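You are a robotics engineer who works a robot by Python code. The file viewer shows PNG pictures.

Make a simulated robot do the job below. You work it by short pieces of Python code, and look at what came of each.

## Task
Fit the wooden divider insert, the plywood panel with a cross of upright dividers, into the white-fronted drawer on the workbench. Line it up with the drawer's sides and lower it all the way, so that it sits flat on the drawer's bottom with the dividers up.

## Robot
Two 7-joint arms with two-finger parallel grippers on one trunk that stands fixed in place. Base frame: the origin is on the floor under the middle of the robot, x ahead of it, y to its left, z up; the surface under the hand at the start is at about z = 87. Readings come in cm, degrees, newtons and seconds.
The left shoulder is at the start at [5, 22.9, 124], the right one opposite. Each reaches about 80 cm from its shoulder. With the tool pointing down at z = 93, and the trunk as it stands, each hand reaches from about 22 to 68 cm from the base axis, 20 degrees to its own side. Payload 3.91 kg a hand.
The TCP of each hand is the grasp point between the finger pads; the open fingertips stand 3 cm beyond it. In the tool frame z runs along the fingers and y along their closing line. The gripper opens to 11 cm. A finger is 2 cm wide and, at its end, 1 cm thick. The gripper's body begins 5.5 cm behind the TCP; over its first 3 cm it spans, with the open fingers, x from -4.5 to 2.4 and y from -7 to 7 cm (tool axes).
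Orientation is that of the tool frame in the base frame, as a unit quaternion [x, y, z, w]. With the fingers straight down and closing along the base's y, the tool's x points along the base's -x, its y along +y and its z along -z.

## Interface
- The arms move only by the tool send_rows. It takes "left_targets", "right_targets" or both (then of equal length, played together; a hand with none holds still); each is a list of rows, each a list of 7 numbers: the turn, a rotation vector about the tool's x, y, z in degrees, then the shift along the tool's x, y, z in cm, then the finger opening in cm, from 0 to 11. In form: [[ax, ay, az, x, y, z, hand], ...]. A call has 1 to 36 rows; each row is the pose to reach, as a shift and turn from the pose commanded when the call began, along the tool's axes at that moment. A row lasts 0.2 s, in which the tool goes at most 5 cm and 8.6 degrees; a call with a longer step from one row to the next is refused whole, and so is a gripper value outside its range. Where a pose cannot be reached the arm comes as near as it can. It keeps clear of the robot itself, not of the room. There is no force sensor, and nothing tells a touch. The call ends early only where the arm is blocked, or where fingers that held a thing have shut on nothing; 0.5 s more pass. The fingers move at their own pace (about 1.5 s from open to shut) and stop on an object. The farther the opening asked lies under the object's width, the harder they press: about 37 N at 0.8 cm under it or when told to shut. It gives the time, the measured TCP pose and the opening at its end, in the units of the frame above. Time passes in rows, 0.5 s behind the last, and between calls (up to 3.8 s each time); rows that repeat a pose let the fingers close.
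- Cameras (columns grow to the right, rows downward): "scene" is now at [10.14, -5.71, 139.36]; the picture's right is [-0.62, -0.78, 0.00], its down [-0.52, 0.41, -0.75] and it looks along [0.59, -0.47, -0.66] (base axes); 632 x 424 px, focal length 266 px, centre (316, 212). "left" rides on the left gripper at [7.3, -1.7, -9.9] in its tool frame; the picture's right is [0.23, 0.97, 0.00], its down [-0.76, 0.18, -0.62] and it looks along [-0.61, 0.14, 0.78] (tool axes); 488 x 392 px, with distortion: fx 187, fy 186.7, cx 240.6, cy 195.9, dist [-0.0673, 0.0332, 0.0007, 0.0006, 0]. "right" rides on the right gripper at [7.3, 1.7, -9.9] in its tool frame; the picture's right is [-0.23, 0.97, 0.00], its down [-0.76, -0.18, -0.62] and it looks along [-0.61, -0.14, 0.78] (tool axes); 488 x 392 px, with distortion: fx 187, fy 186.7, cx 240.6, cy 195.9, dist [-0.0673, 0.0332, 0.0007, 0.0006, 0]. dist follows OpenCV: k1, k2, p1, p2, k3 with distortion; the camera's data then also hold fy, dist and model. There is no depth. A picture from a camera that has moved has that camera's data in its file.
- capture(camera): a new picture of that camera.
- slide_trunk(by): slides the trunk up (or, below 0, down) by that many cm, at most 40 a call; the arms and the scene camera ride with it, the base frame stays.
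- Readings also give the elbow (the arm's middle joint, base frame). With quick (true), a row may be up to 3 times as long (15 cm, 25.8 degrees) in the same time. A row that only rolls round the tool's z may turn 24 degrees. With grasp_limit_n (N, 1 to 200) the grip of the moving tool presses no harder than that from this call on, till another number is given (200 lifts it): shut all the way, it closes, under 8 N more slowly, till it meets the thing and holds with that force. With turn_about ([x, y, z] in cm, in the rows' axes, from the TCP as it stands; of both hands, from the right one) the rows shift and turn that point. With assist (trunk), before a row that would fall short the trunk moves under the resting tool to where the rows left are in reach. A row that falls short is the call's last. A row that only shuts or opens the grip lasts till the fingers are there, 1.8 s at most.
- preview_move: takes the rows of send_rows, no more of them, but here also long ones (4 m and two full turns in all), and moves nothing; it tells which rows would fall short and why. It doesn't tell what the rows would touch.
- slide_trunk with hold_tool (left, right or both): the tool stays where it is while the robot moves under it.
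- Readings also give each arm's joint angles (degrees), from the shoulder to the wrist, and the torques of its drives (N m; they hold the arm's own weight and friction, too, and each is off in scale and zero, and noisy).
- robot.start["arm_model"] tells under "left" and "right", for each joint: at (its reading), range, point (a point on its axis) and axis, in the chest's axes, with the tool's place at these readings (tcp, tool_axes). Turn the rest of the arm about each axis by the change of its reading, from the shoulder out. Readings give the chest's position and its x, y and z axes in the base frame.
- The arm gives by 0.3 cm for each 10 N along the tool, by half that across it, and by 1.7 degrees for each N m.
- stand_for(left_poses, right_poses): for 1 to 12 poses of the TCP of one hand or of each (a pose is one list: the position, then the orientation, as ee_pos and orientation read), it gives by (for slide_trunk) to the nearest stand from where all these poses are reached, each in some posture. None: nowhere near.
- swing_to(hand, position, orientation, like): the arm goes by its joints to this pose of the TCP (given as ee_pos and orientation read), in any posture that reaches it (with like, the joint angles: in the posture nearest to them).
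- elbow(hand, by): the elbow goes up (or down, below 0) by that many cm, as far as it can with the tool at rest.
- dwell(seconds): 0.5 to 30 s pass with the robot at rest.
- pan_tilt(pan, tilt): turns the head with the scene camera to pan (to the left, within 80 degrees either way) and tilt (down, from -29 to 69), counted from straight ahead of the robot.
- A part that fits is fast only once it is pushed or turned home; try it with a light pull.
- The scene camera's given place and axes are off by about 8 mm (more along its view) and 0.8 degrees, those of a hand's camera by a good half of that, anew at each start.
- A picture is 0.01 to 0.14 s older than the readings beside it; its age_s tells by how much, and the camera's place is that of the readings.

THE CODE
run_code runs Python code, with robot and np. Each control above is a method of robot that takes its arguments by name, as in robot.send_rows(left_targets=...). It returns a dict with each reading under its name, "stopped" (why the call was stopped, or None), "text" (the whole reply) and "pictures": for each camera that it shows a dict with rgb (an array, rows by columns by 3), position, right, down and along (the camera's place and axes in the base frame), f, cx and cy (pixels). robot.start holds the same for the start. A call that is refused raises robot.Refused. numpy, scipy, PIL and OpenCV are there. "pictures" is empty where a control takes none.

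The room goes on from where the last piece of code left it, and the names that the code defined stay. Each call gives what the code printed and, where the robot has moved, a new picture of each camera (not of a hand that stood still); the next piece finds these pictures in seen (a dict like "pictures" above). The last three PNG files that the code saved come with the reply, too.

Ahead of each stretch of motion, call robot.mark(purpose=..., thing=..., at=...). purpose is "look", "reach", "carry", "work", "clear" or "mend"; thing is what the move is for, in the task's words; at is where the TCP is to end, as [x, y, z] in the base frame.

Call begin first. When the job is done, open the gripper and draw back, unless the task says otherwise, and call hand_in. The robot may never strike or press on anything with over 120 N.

Request:
begin()

```text
The code runs in /workdir/runs/start0.
t: 0.0
left_ee_pos: [28.84, -1.26, 130.6]
left_orientation: [0.0, 1.0, 0.0, 0.0]
left_opening: 11.02
left_joint angles: [128.3, 13.4, -80.3, 99.4, -49.5, 99.8, -87.0]
left_joint torques: [10.88, 1.71, 5.15, -3.52, 0.02, -0.1, 0.02]
left_elbow: [28.94, 28.09, 143.17]
right_ee_pos: [16.28, -57.08, 129.81]
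right_orientation: [0.0, 1.0, 0.0, 0.0]
right_opening: 11.02
right_joint angles: [126.0, 10.8, 65.4, 96.2, 52.5, 99.9, 61.7]
right_joint torques: [7.96, -5.16, -4.44, -2.73, 0.0, -0.03, -0.01]
right_elbow: [28.95, -30.31, 142.26]
trunk travel left (down, up): [-46.0, 4.3]
chest position: [0.07, -0.0, 123.98]
chest axes: [[1.0, 0.0, 0.0], [0.0, 1.0, 0.0], [0.0, 0.0, 1.0]]
head pan, tilt: [-38.4, 41.3]
at 0 s; pictures: scene, right, left
```

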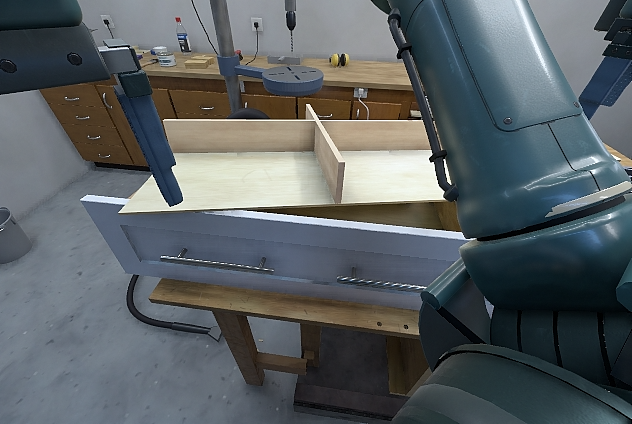

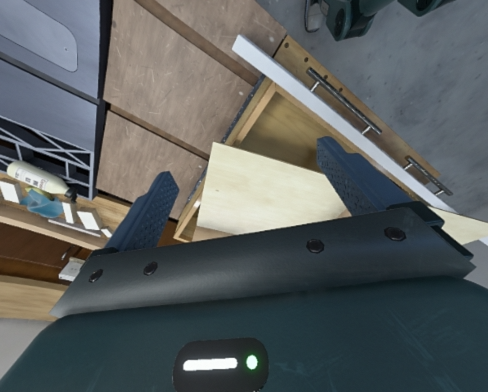

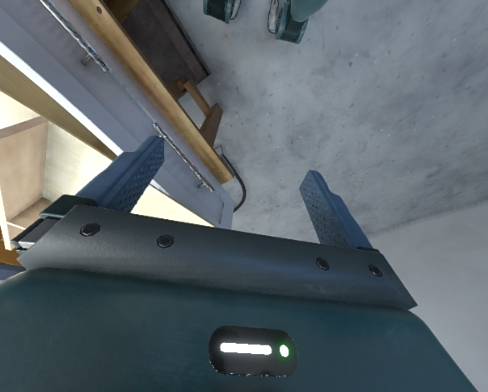

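```python
import cv2, json
from PIL import Image
print(robot.start.keys())
for k,v in robot.start.items():
    if k not in('pictures','text'): print(k, v)
for c,p in robot.start['pictures'].items():
    print(c,{k:v for k,v in p.items() if k!='rgb'})
    im=Image.fromarray(p['rgb']); im.resize((im.width*3,im.height*3),Image.LANCZOS).save(f's0_{c}.png')
```

```text
dict_keys(['stopped', 'text', 't', 'left_ee_pos', 'left_orientation', 'left_opening', 'left_joint angles', 'left_joint torques', 'left_elbow', 'right_ee_pos', 'right_orientation', 'right_opening', 'right_joint angles', 'right_joint torques', 'right_elbow', 'trunk travel left (down, up)', 'chest position', 'chest axes', 'head pan, tilt', 'pictures', 'arm_model'])
stopped None
t 0.0
left_ee_pos [28.84, -1.26, 130.6]
left_orientation [0.0, 1.0, 0.0, 0.0]
left_opening 11.02
left_joint angles [128.3, 13.4, -80.3, 99.4, -49.5, 99.8, -87.0]
left_joint torques [10.88, 1.71, 5.15, -3.52, 0.02, -0.1, 0.02]
left_elbow [28.94, 28.09, 143.17]
right_ee_pos [16.28, -57.08, 129.81]
right_orientation [0.0, 1.0, 0.0, 0.0]
right_opening 11.02
right_joint angles [126.0, 10.8, 65.4, 96.2, 52.5, 99.9, 61.7]
right_joint torques [7.96, -5.16, -4.44, -2.73, 0.0, -0.03, -0.01]
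right_elbow [28.95, -30.31, 142.26]
trunk travel left (down, up) [-46.0, 4.3]
chest position [0.07, -0.0, 123.98]
chest axes [[1.0, 0.0, 0.0], [0.0, 1.0, 0.0], [0.0, 0.0, 1.0]]
head pan, tilt [-38.4, 41.3]
arm_model {'left': {'at': [128.29, 13.38, -80.32, 99.42, -49.54, 99.81, -86.98], 'range': [[-66.0, 170.0], [-23.0, 147.0], [-147.0, 147.0], [2.0, 144.0], [-164.0, 164.0], [-115.0, 115.0], [-172.0, 172.0]], 'point': [[5.0, 16.46, 0.0], [5.0, 22.9, 0.0], [12.1, 25.05, 5.61], [28.82, 28.16, 19.23], [29.86, 18.85, 22.15], [28.82, -1.22, 25.64], [28.82, -1.22, 20.14]], 'axis': [[0.0, -1.0, 0.0], [-0.6196, 0.0, 0.7849], [-0.7636, -0.2314, -0.6028], [0.6413, -0.1636, -0.7496], [0.0511, 0.9839, -0.171], [0.9987, -0.0519, 0.0001], [0.0, 0.0007, 1.0]], 'slides': [False, False, False, False, False, False, False], 'tcp': [28.82, -1.23, 6.64], 'tool_axes': [[-1.0, -0.0008, 0.0], [-0.0008, 1.0, -0.0007], [0.0, -0.0007, -1.0]]}, 'right': {'at': [125.98, 10.83, 65.43, 96.25, 52.53, 99.89, 61.72], 'range': [[-66.0, 170.0], [-23.0, 147.0], [-147.0, 147.0], [2.0, 144.0], [-164.0, 164.0], [-115.0, 115.0], [-172.0, 172.0]], 'point': [[5.0, -16.46, 0.0], [5.0, -22.9, 0.0], [12.39, -24.65, 5.37], [28.87, -30.51, 18.36], [25.89, -39.41, 21.21], [16.37, -57.1, 24.72], [16.37, -57.1, 19.22]], 'axis': [[0.0, -1.0, 0.0], [0.5875, 0.0, -0.8092], [0.7948, -0.1879, 0.577], [0.4711, -0.4084, -0.7818], [-0.4668, -0.8675, 0.1719], [0.8806, -0.4739, 0.0], [0.0, -0.0001, -1.0]], 'slides': [False, False, False, False, False, False, False], 'tcp': [16.37, -57.11, 5.72], 'tool_axes': [[-1.0, 0.0, 0.0], [0.0, 1.0, -0.0001], [0.0, -0.0001, -1.0]]}}
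scene {'position': array([ 10.14,  -5.71, 139.36]), 'right': array([-0.6215, -0.7834,  0.    ]), 'down': array([-0.517 ,  0.4101, -0.7513]), 'along': array([ 0.5886, -0.4669, -0.6599]), 'f': 266.1, 'cx': 316.0, 'cy': 212.0, 'age_s': 0.033}
right {'position': array([  9.04, -55.44, 139.76]), 'right': array([ 0.2267,  0.9739, -0.0012]), 'down': array([ 0.7618, -0.1765,  0.6232]), 'along': array([ 0.6068, -0.1422, -0.7821]), 'f': 187.0, 'cx': 240.6, 'cy': 195.9, 'fy': 186.7, 'dist': array([-0.0673,  0.0332,  0.0007,  0.0006,  0.    ]), 'model': 'radial', 'age_s': 0.045}
left {'position': array([ 21.52,  -2.93, 140.54]), 'right': array([-2.289e-01,  9.735e-01, -3.000e-04]), 'down': array([0.7614, 0.1793, 0.623 ]), 'along': array([ 0.6065,  0.1424, -0.7822]), 'f': 187.0, 'cx': 240.6, 'cy': 195.9, 'fy': 186.7, 'dist': array([-0.0673,  0.0332,  0.0007,  0.0006,  0.    ]), 'model': 'radial', 'age_s': 0.021}
at 0 s; pictures: s0_scene.png, s0_right.png, s0_left.png
```

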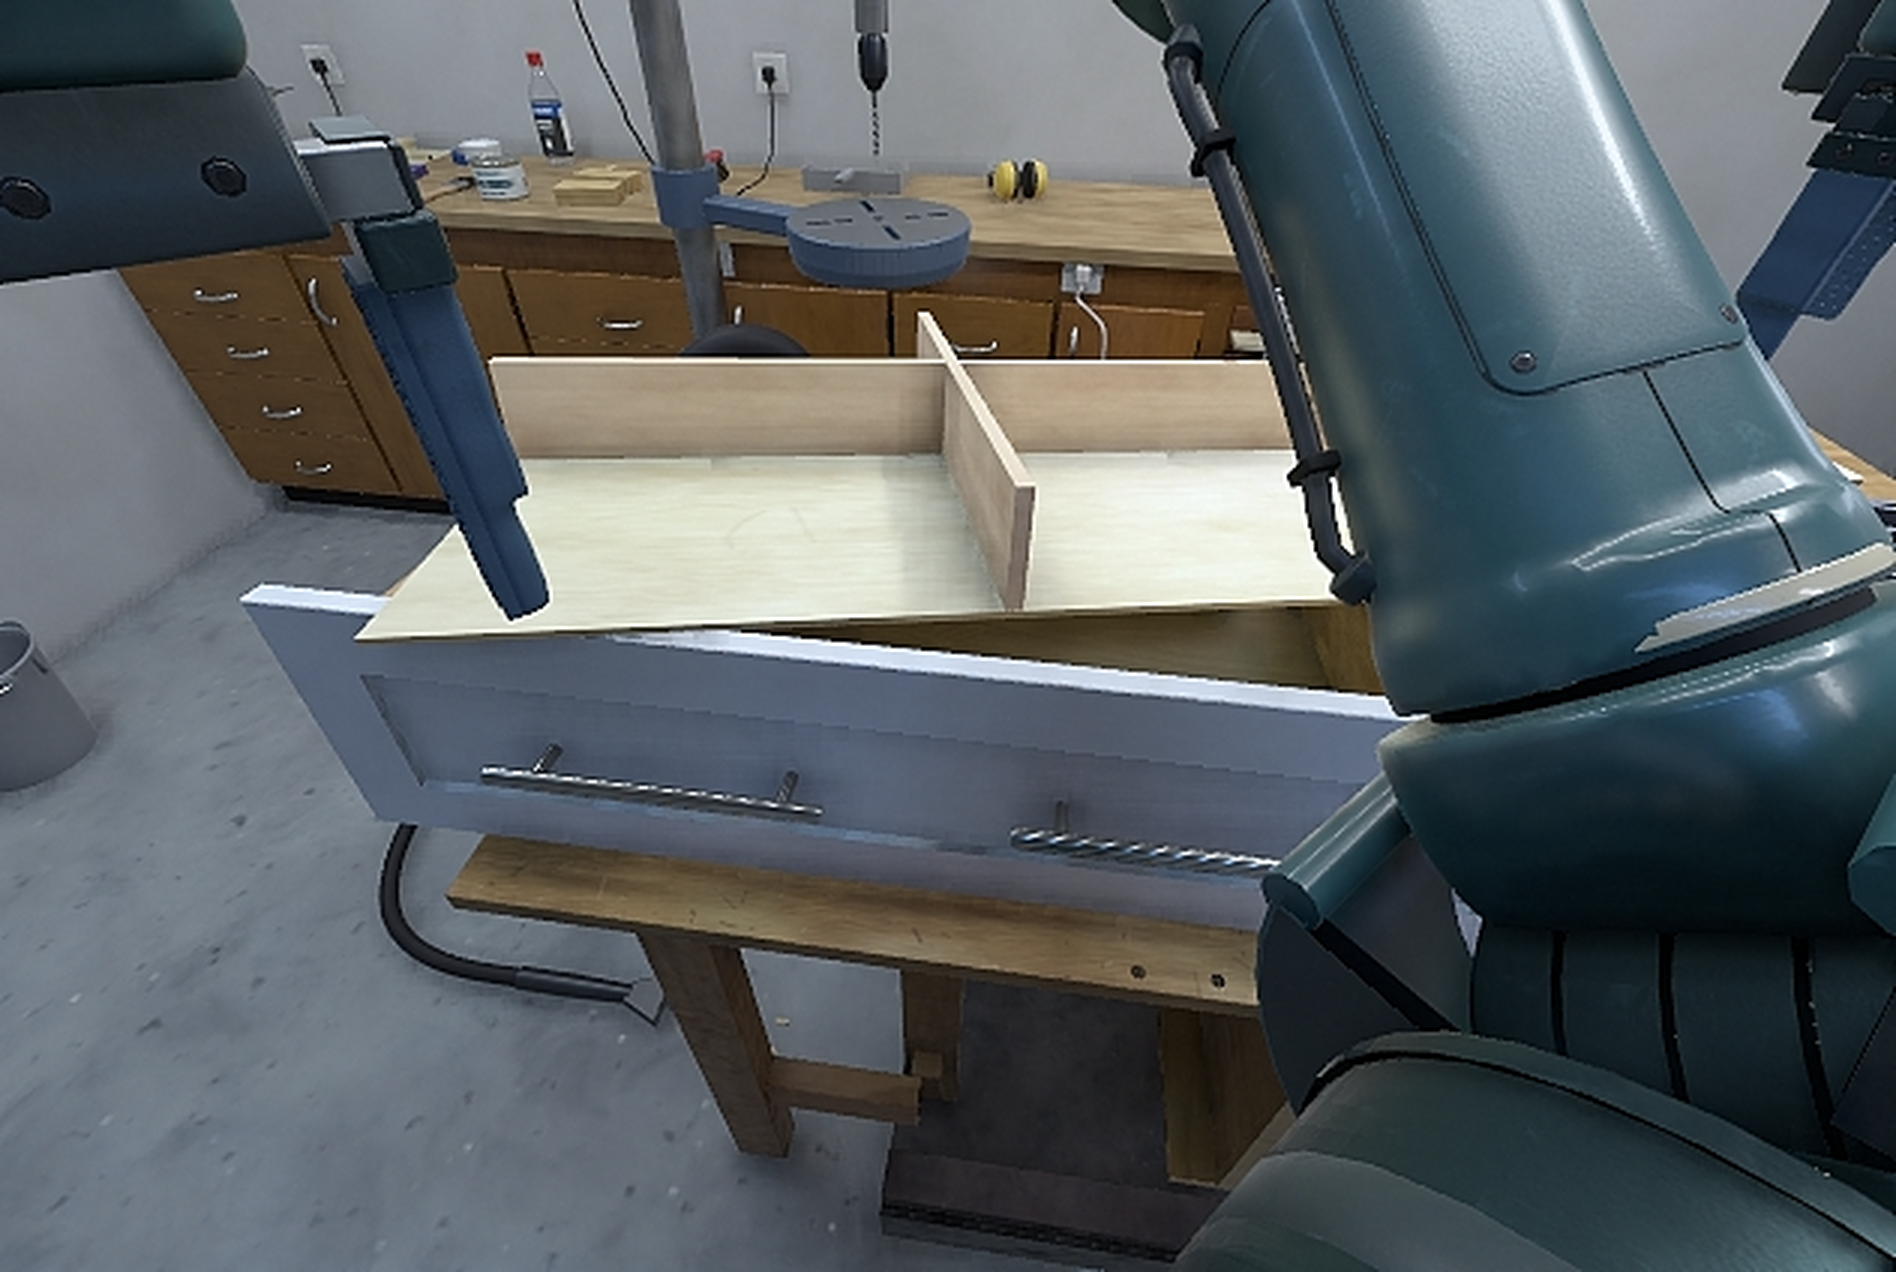

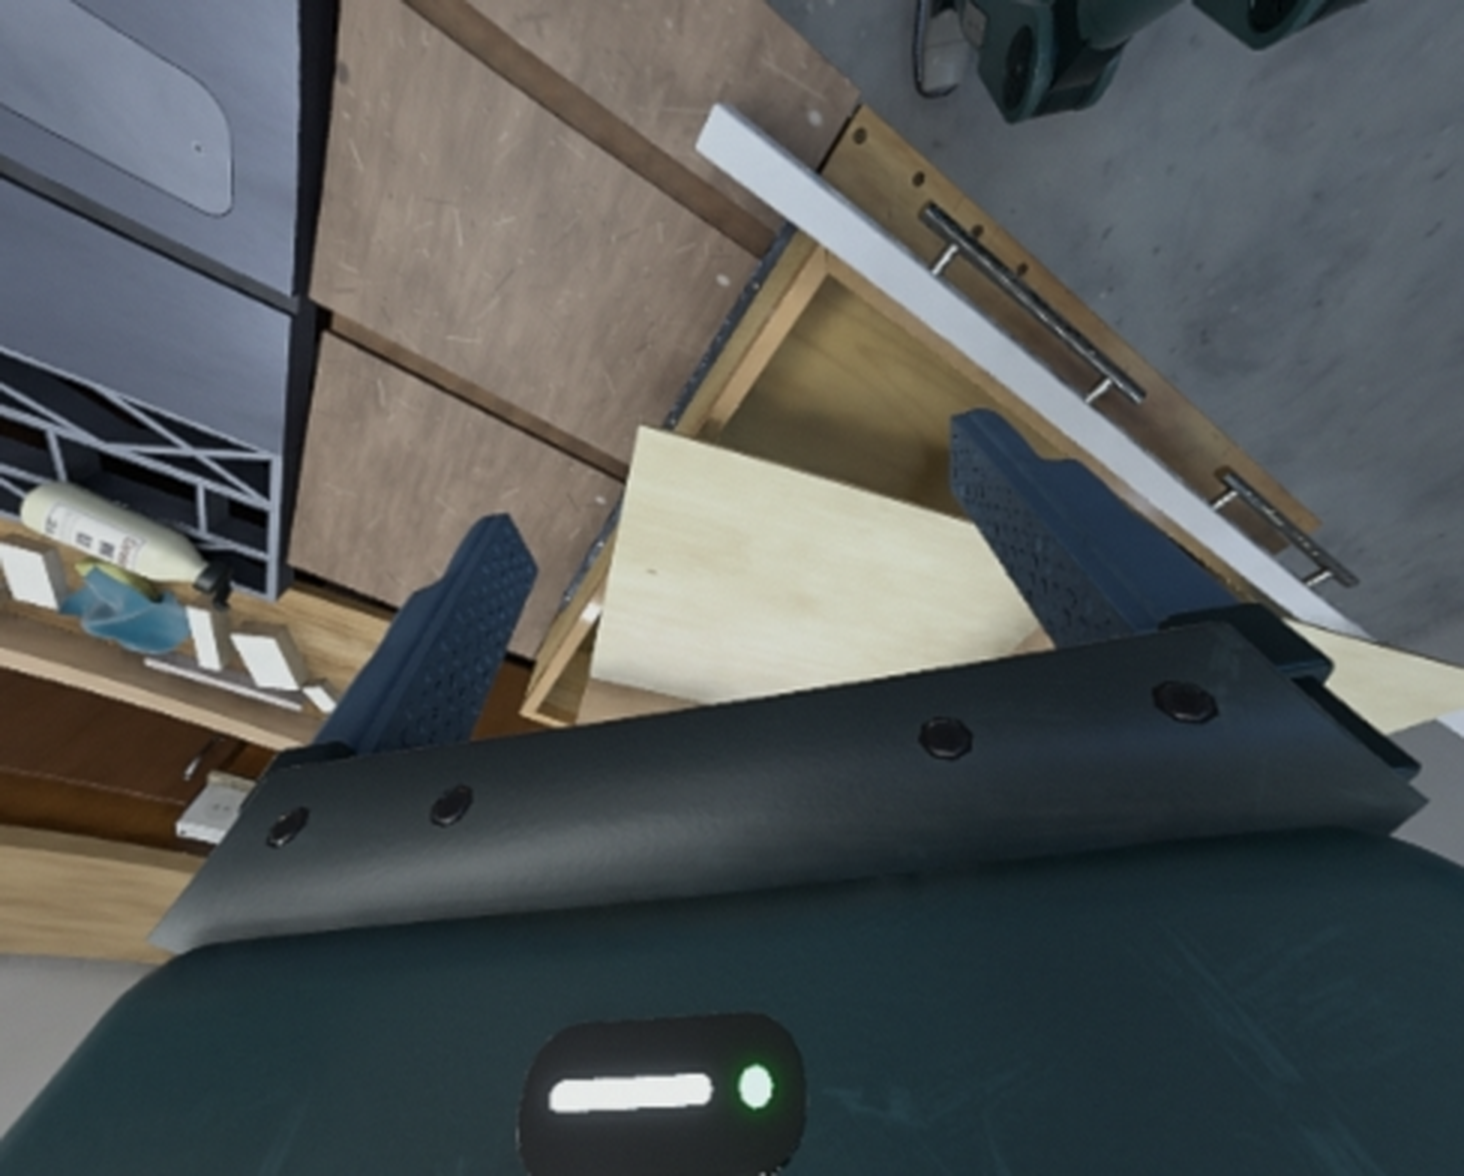

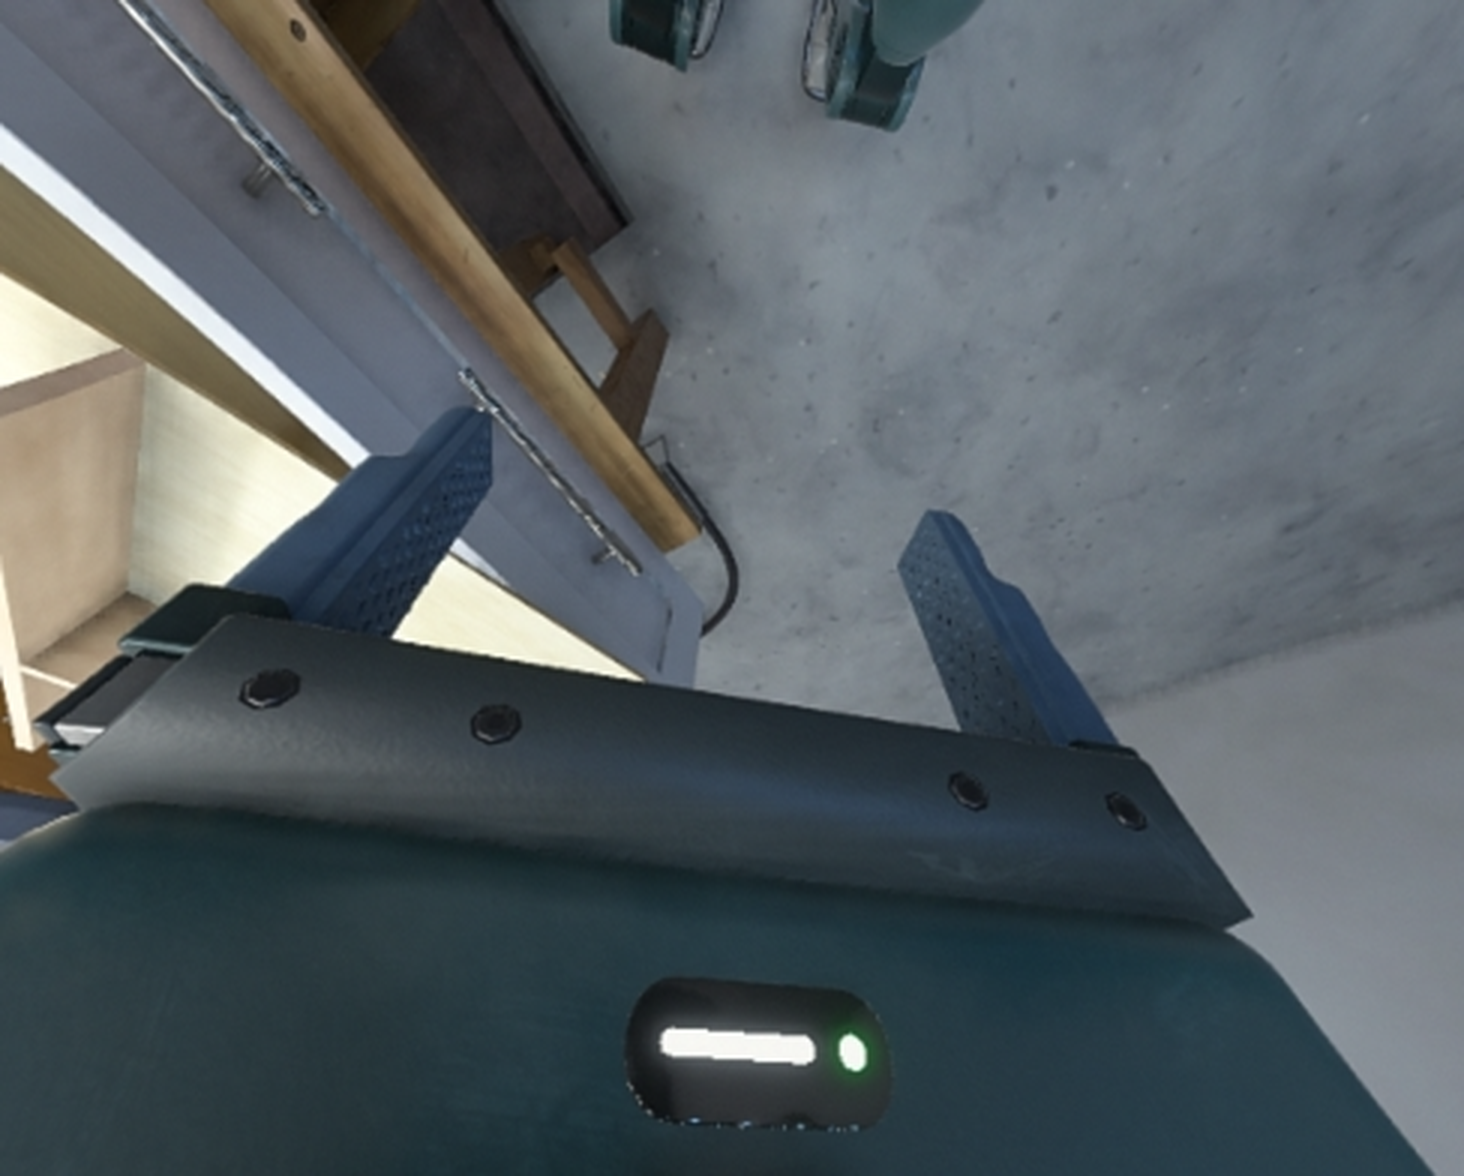

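```python
from scipy.spatial.transform import Rotation as Rot
from scipy.optimize import least_squares
np.set_printoptions(precision=2,suppress=True,linewidth=150)
P0=robot.start['pictures']
def Rc(p):
    R=np.array([p['right'],p['down'],p['along']],float)
    u,s,vt=np.linalg.svd(R); return u@vt
def Kd(p):
    K=np.array([[p['f'],0,p['cx']],[0,p.get('fy',p['f']),p['cy']],[0,0,1.]])
    return K,np.array(p.get('dist',np.zeros(5)),float)
def ray(p,uv):
    K,d=Kd(p)
    n=cv2.undistortPointsIter(np.array(uv,float).reshape(1,1,2),K,d,None,None,(3,100,1e-9)).ravel()
    v=Rc(p).T@np.array([n[0],n[1],1]); return np.array(p['position'],float),v/np.linalg.norm(v)
def proj(p,X):
    K,d=Kd(p); X=np.atleast_2d(np.array(X,float)); Y=(X-p['position'])@Rc(p).T
    x=Y[:,0]/Y[:,2]; y=Y[:,1]/Y[:,2]; r2=x*x+y*y
    k=1+d[0]*r2+d[1]*r2*r2+d[4]*r2**3
    xd=x*k+2*d[2]*x*y+d[3]*(r2+2*x*x); yd=y*k+d[2]*(r2+2*y*y)+2*d[3]*x*y
    return np.c_[K[0,0]*xd+K[0,2],K[1,1]*yd+K[1,2]]
def atz(p,uv,z):
    o,v=ray(p,uv); return o+v*(z-o[2])/v[2]
def tri(obs):
    A=np.zeros((3,3));b=np.zeros(3);rs=[ray(p,uv) for p,uv in obs]
    for o,v in rs:
        M=np.eye(3)-np.outer(v,v);A+=M;b+=M@o
    X=np.linalg.solve(A,b)
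    return X,[round(float(np.linalg.norm(np.cross(X-o,v))),2) for o,v in rs]
def t3(u,v): return ((u+.5)/3-.5,(v+.5)/3-.5)
S,L,Rr=P0['scene'],P0['left'],P0['right']
print('short div front bottom',tri([(S,t3(1005,609)),(L,t3(143,364))]))
print('handle1 left end',tri([(S,t3(483,773)),(L,t3(638,572)),(Rr,t3(1355,584))]))
print('handle1 right end',tri([(S,t3(822,811)),(L,t3(464,372)),(Rr,t3(1222,472))]))
print('handle2 left end',tri([(S,t3(1012,836)),(L,t3(318,211)),(Rr,t3(1141,398))]))
print('bench corner',tri([(S,t3(446,893)),(L,t3(697,535)),(Rr,t3(1321,522))]))
print('cross bottom',tri([(S,t3(943,455)),(L,t3(129,594))]))
print('cross top',tri([(S,t3(946,363)),(L,t3(20,665))]))
print('far top',tri([(S,t3(923,313)),(L,t3(25,748))]))
def crop(p,box,s,name,pts=None):
    x0,y0,x1,y1=box
    im=cv2.resize(p['rgb'][y0:y1,x0:x1],None,fx=s,fy=s,interpolation=cv2.INTER_CUBIC)
    st=10 if s>=5 else 20
    for x in range((x0//st+1)*st,x1,st):
        X=int((x-x0+.5)*s); cv2.line(im,(X,0),(X,8),(255,0,0),1); cv2.putText(im,str(x),(X-12,20),0,.4,(255,0,0),1)
    for y in range((y0//st+1)*st,y1,st):
        Y=int((y-y0+.5)*s); cv2.line(im,(0,Y),(8,Y),(255,0,0),1); cv2.putText(im,str(y),(10,Y+4),0,.4,(255,0,0),1)
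    Image.fromarray(im).save(name)
```

```text
short div front bottom (array([ 37.63, -32.09, 108.79]), [0.39, 0.39])
handle1 left end (array([54.62, -3.08, 98.19]), [0.65, 0.51, 0.17])
handle1 right end (array([ 39.04, -18.88,  97.53]), [0.43, 0.36, 0.11])
handle2 left end (array([ 30.34, -27.34,  97.77]), [0.63, 0.58, 0.21])
bench corner (array([55.86,  2.65, 87.7 ]), [0.95, 0.56, 0.56])
cross bottom (array([ 62.56, -46.68, 103.51]), [0.19, 0.19])
cross top (array([ 62.62, -47.06, 111.99]), [0.1, 0.1])
far top (array([ 80.37, -57.84, 108.87]), [0.04, 0.04])
at 0 s; pictures: none, as the robot has not moved
```

```python
crop(S,(70,95,290,310),7,'a.png')
crop(S,(270,90,500,310),7,'b.png')
crop(Rr,(160,20,360,250),7,'c.png')
```

```text
at 0 s; pictures: a.png, b.png, c.png
```

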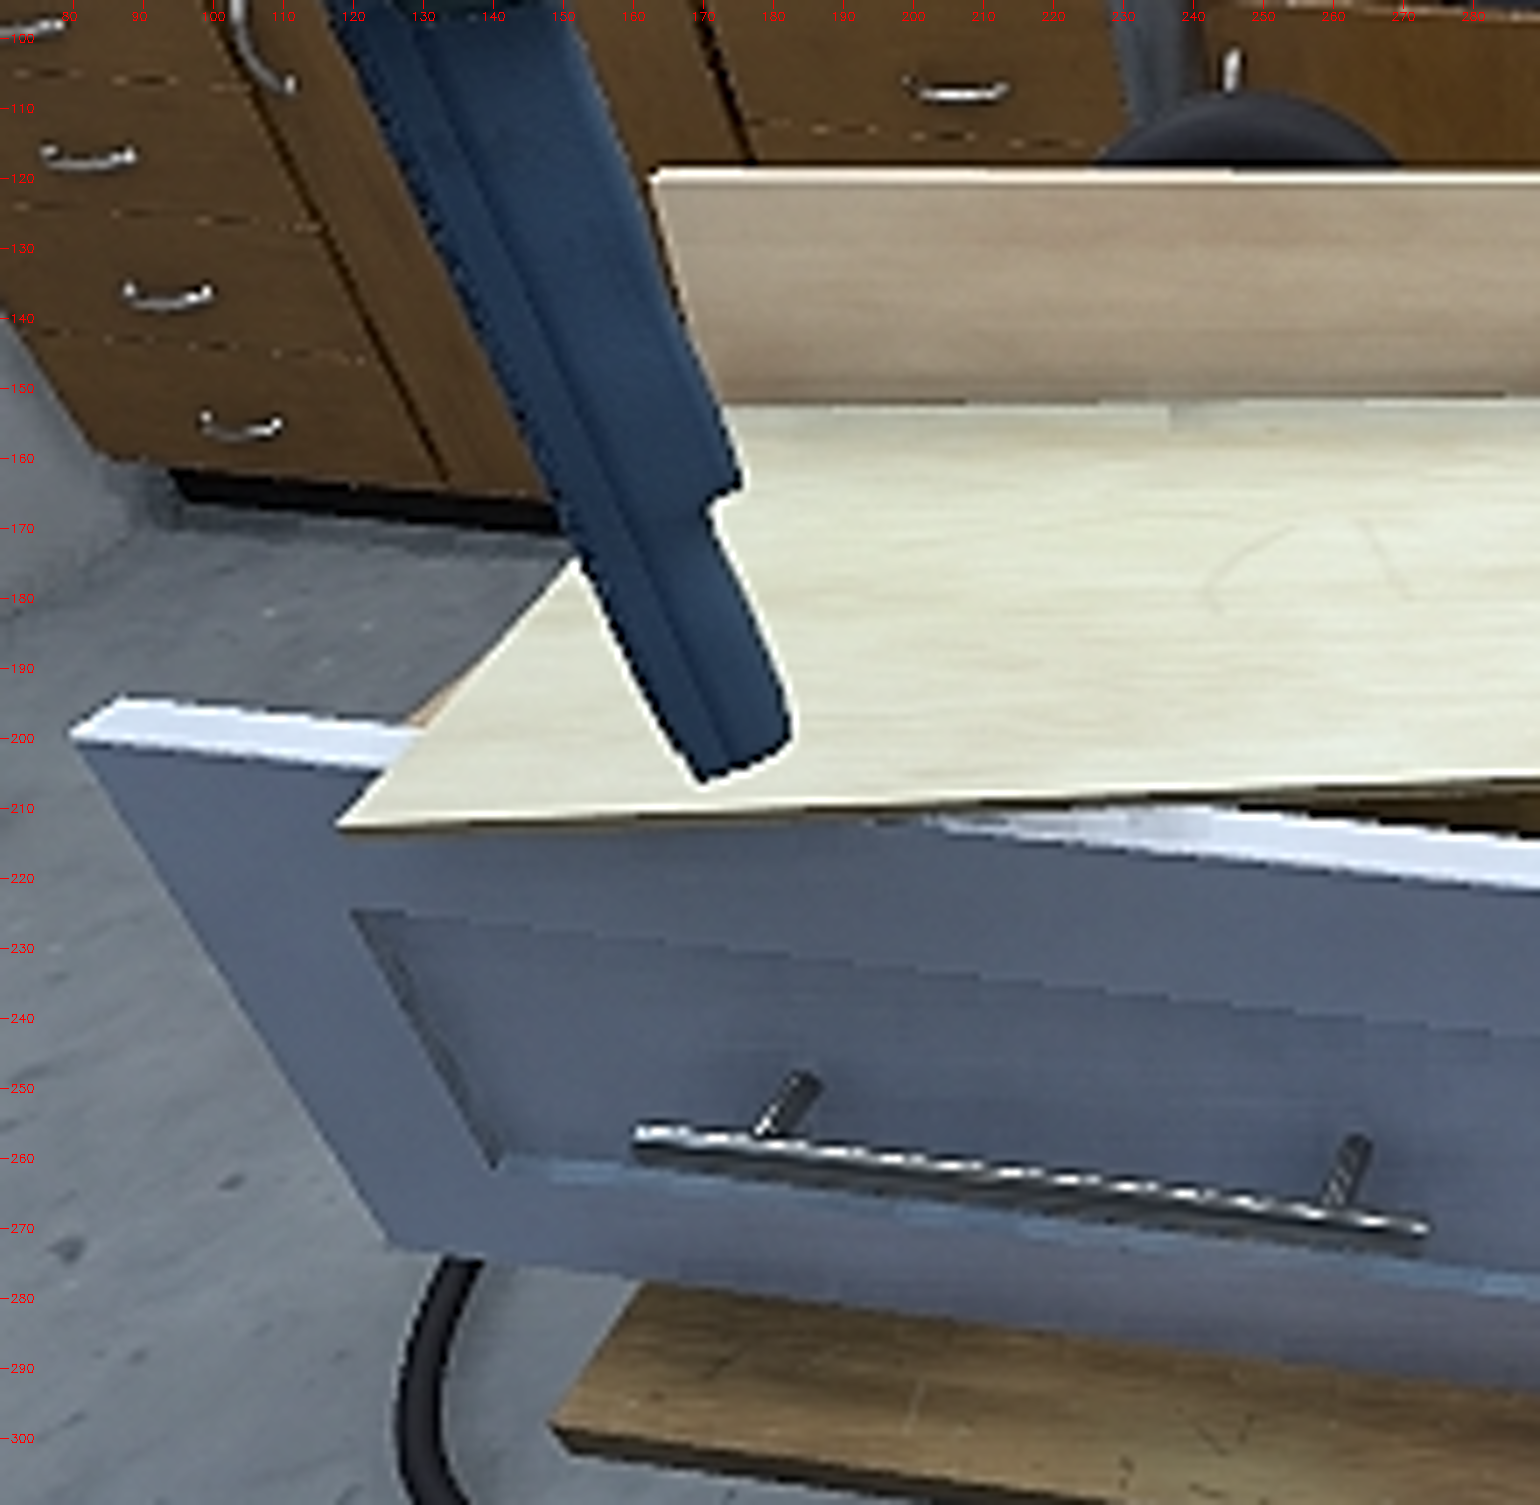

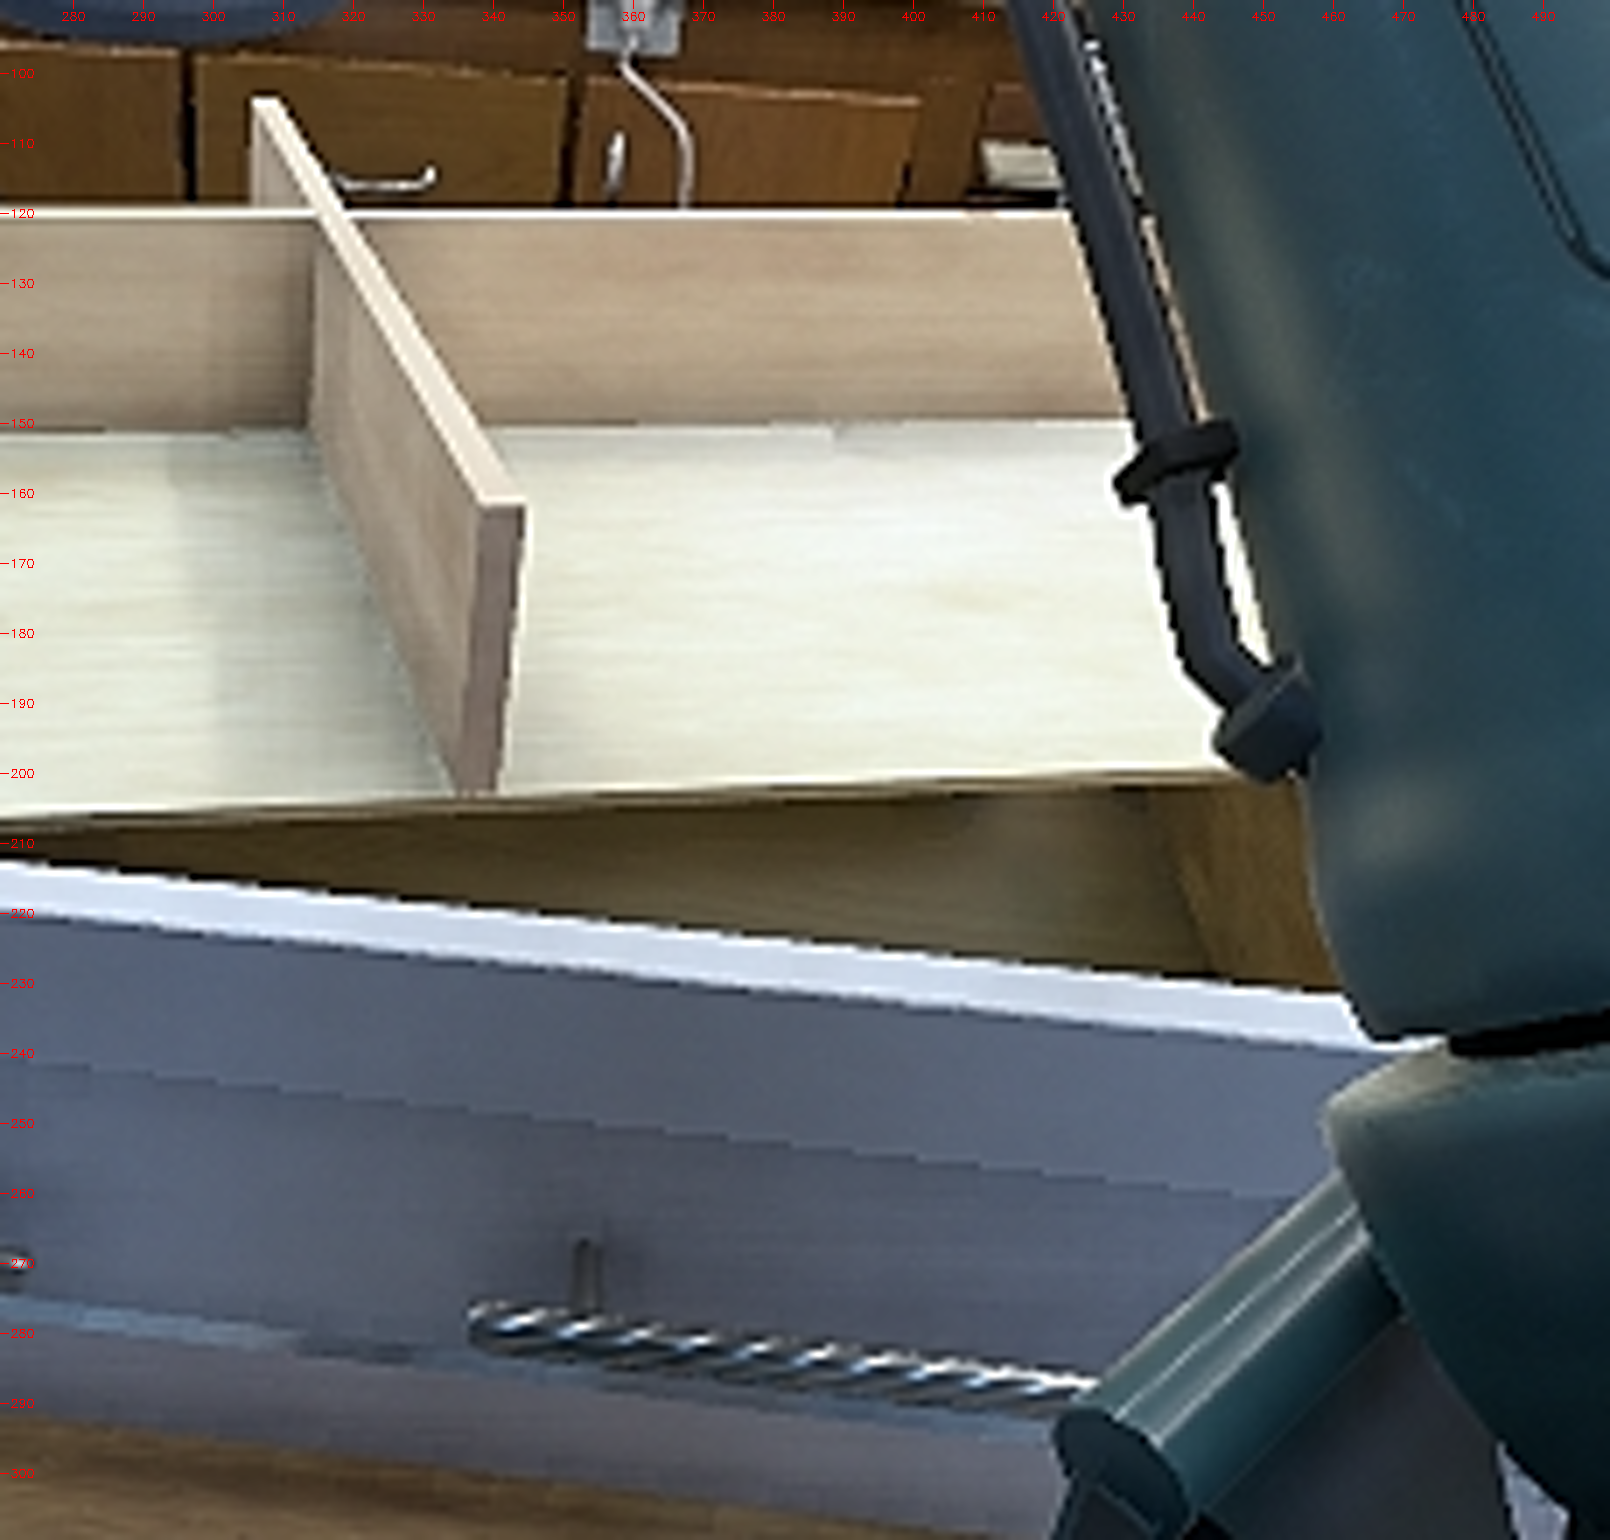

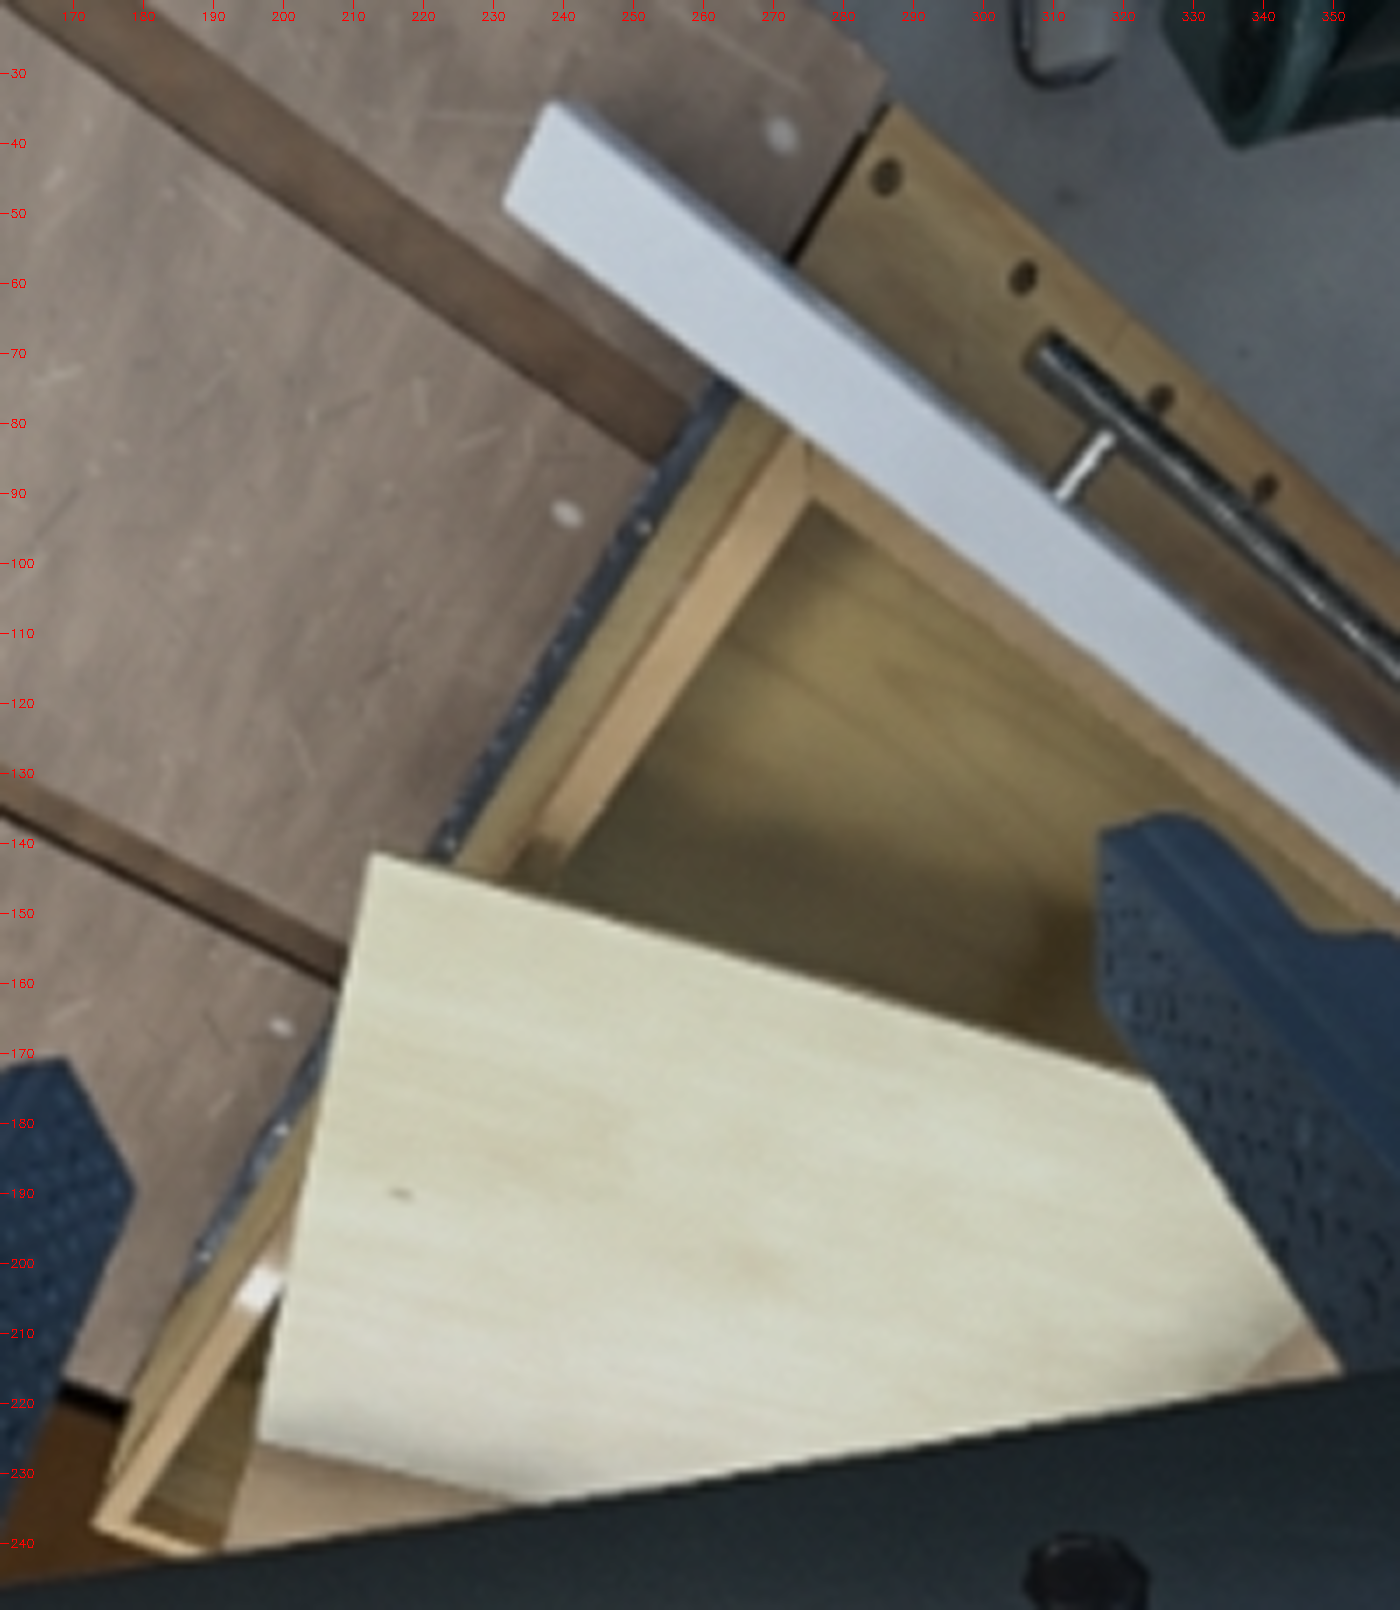

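```python
crop(Rr,(320,90,488,260),8,'a.png')
crop(L,(0,0,150,270),6,'b.png')
crop(L,(110,90,260,250),8,'c.png')
```

```text
at 0 s; pictures: a.png, b.png, c.png
```

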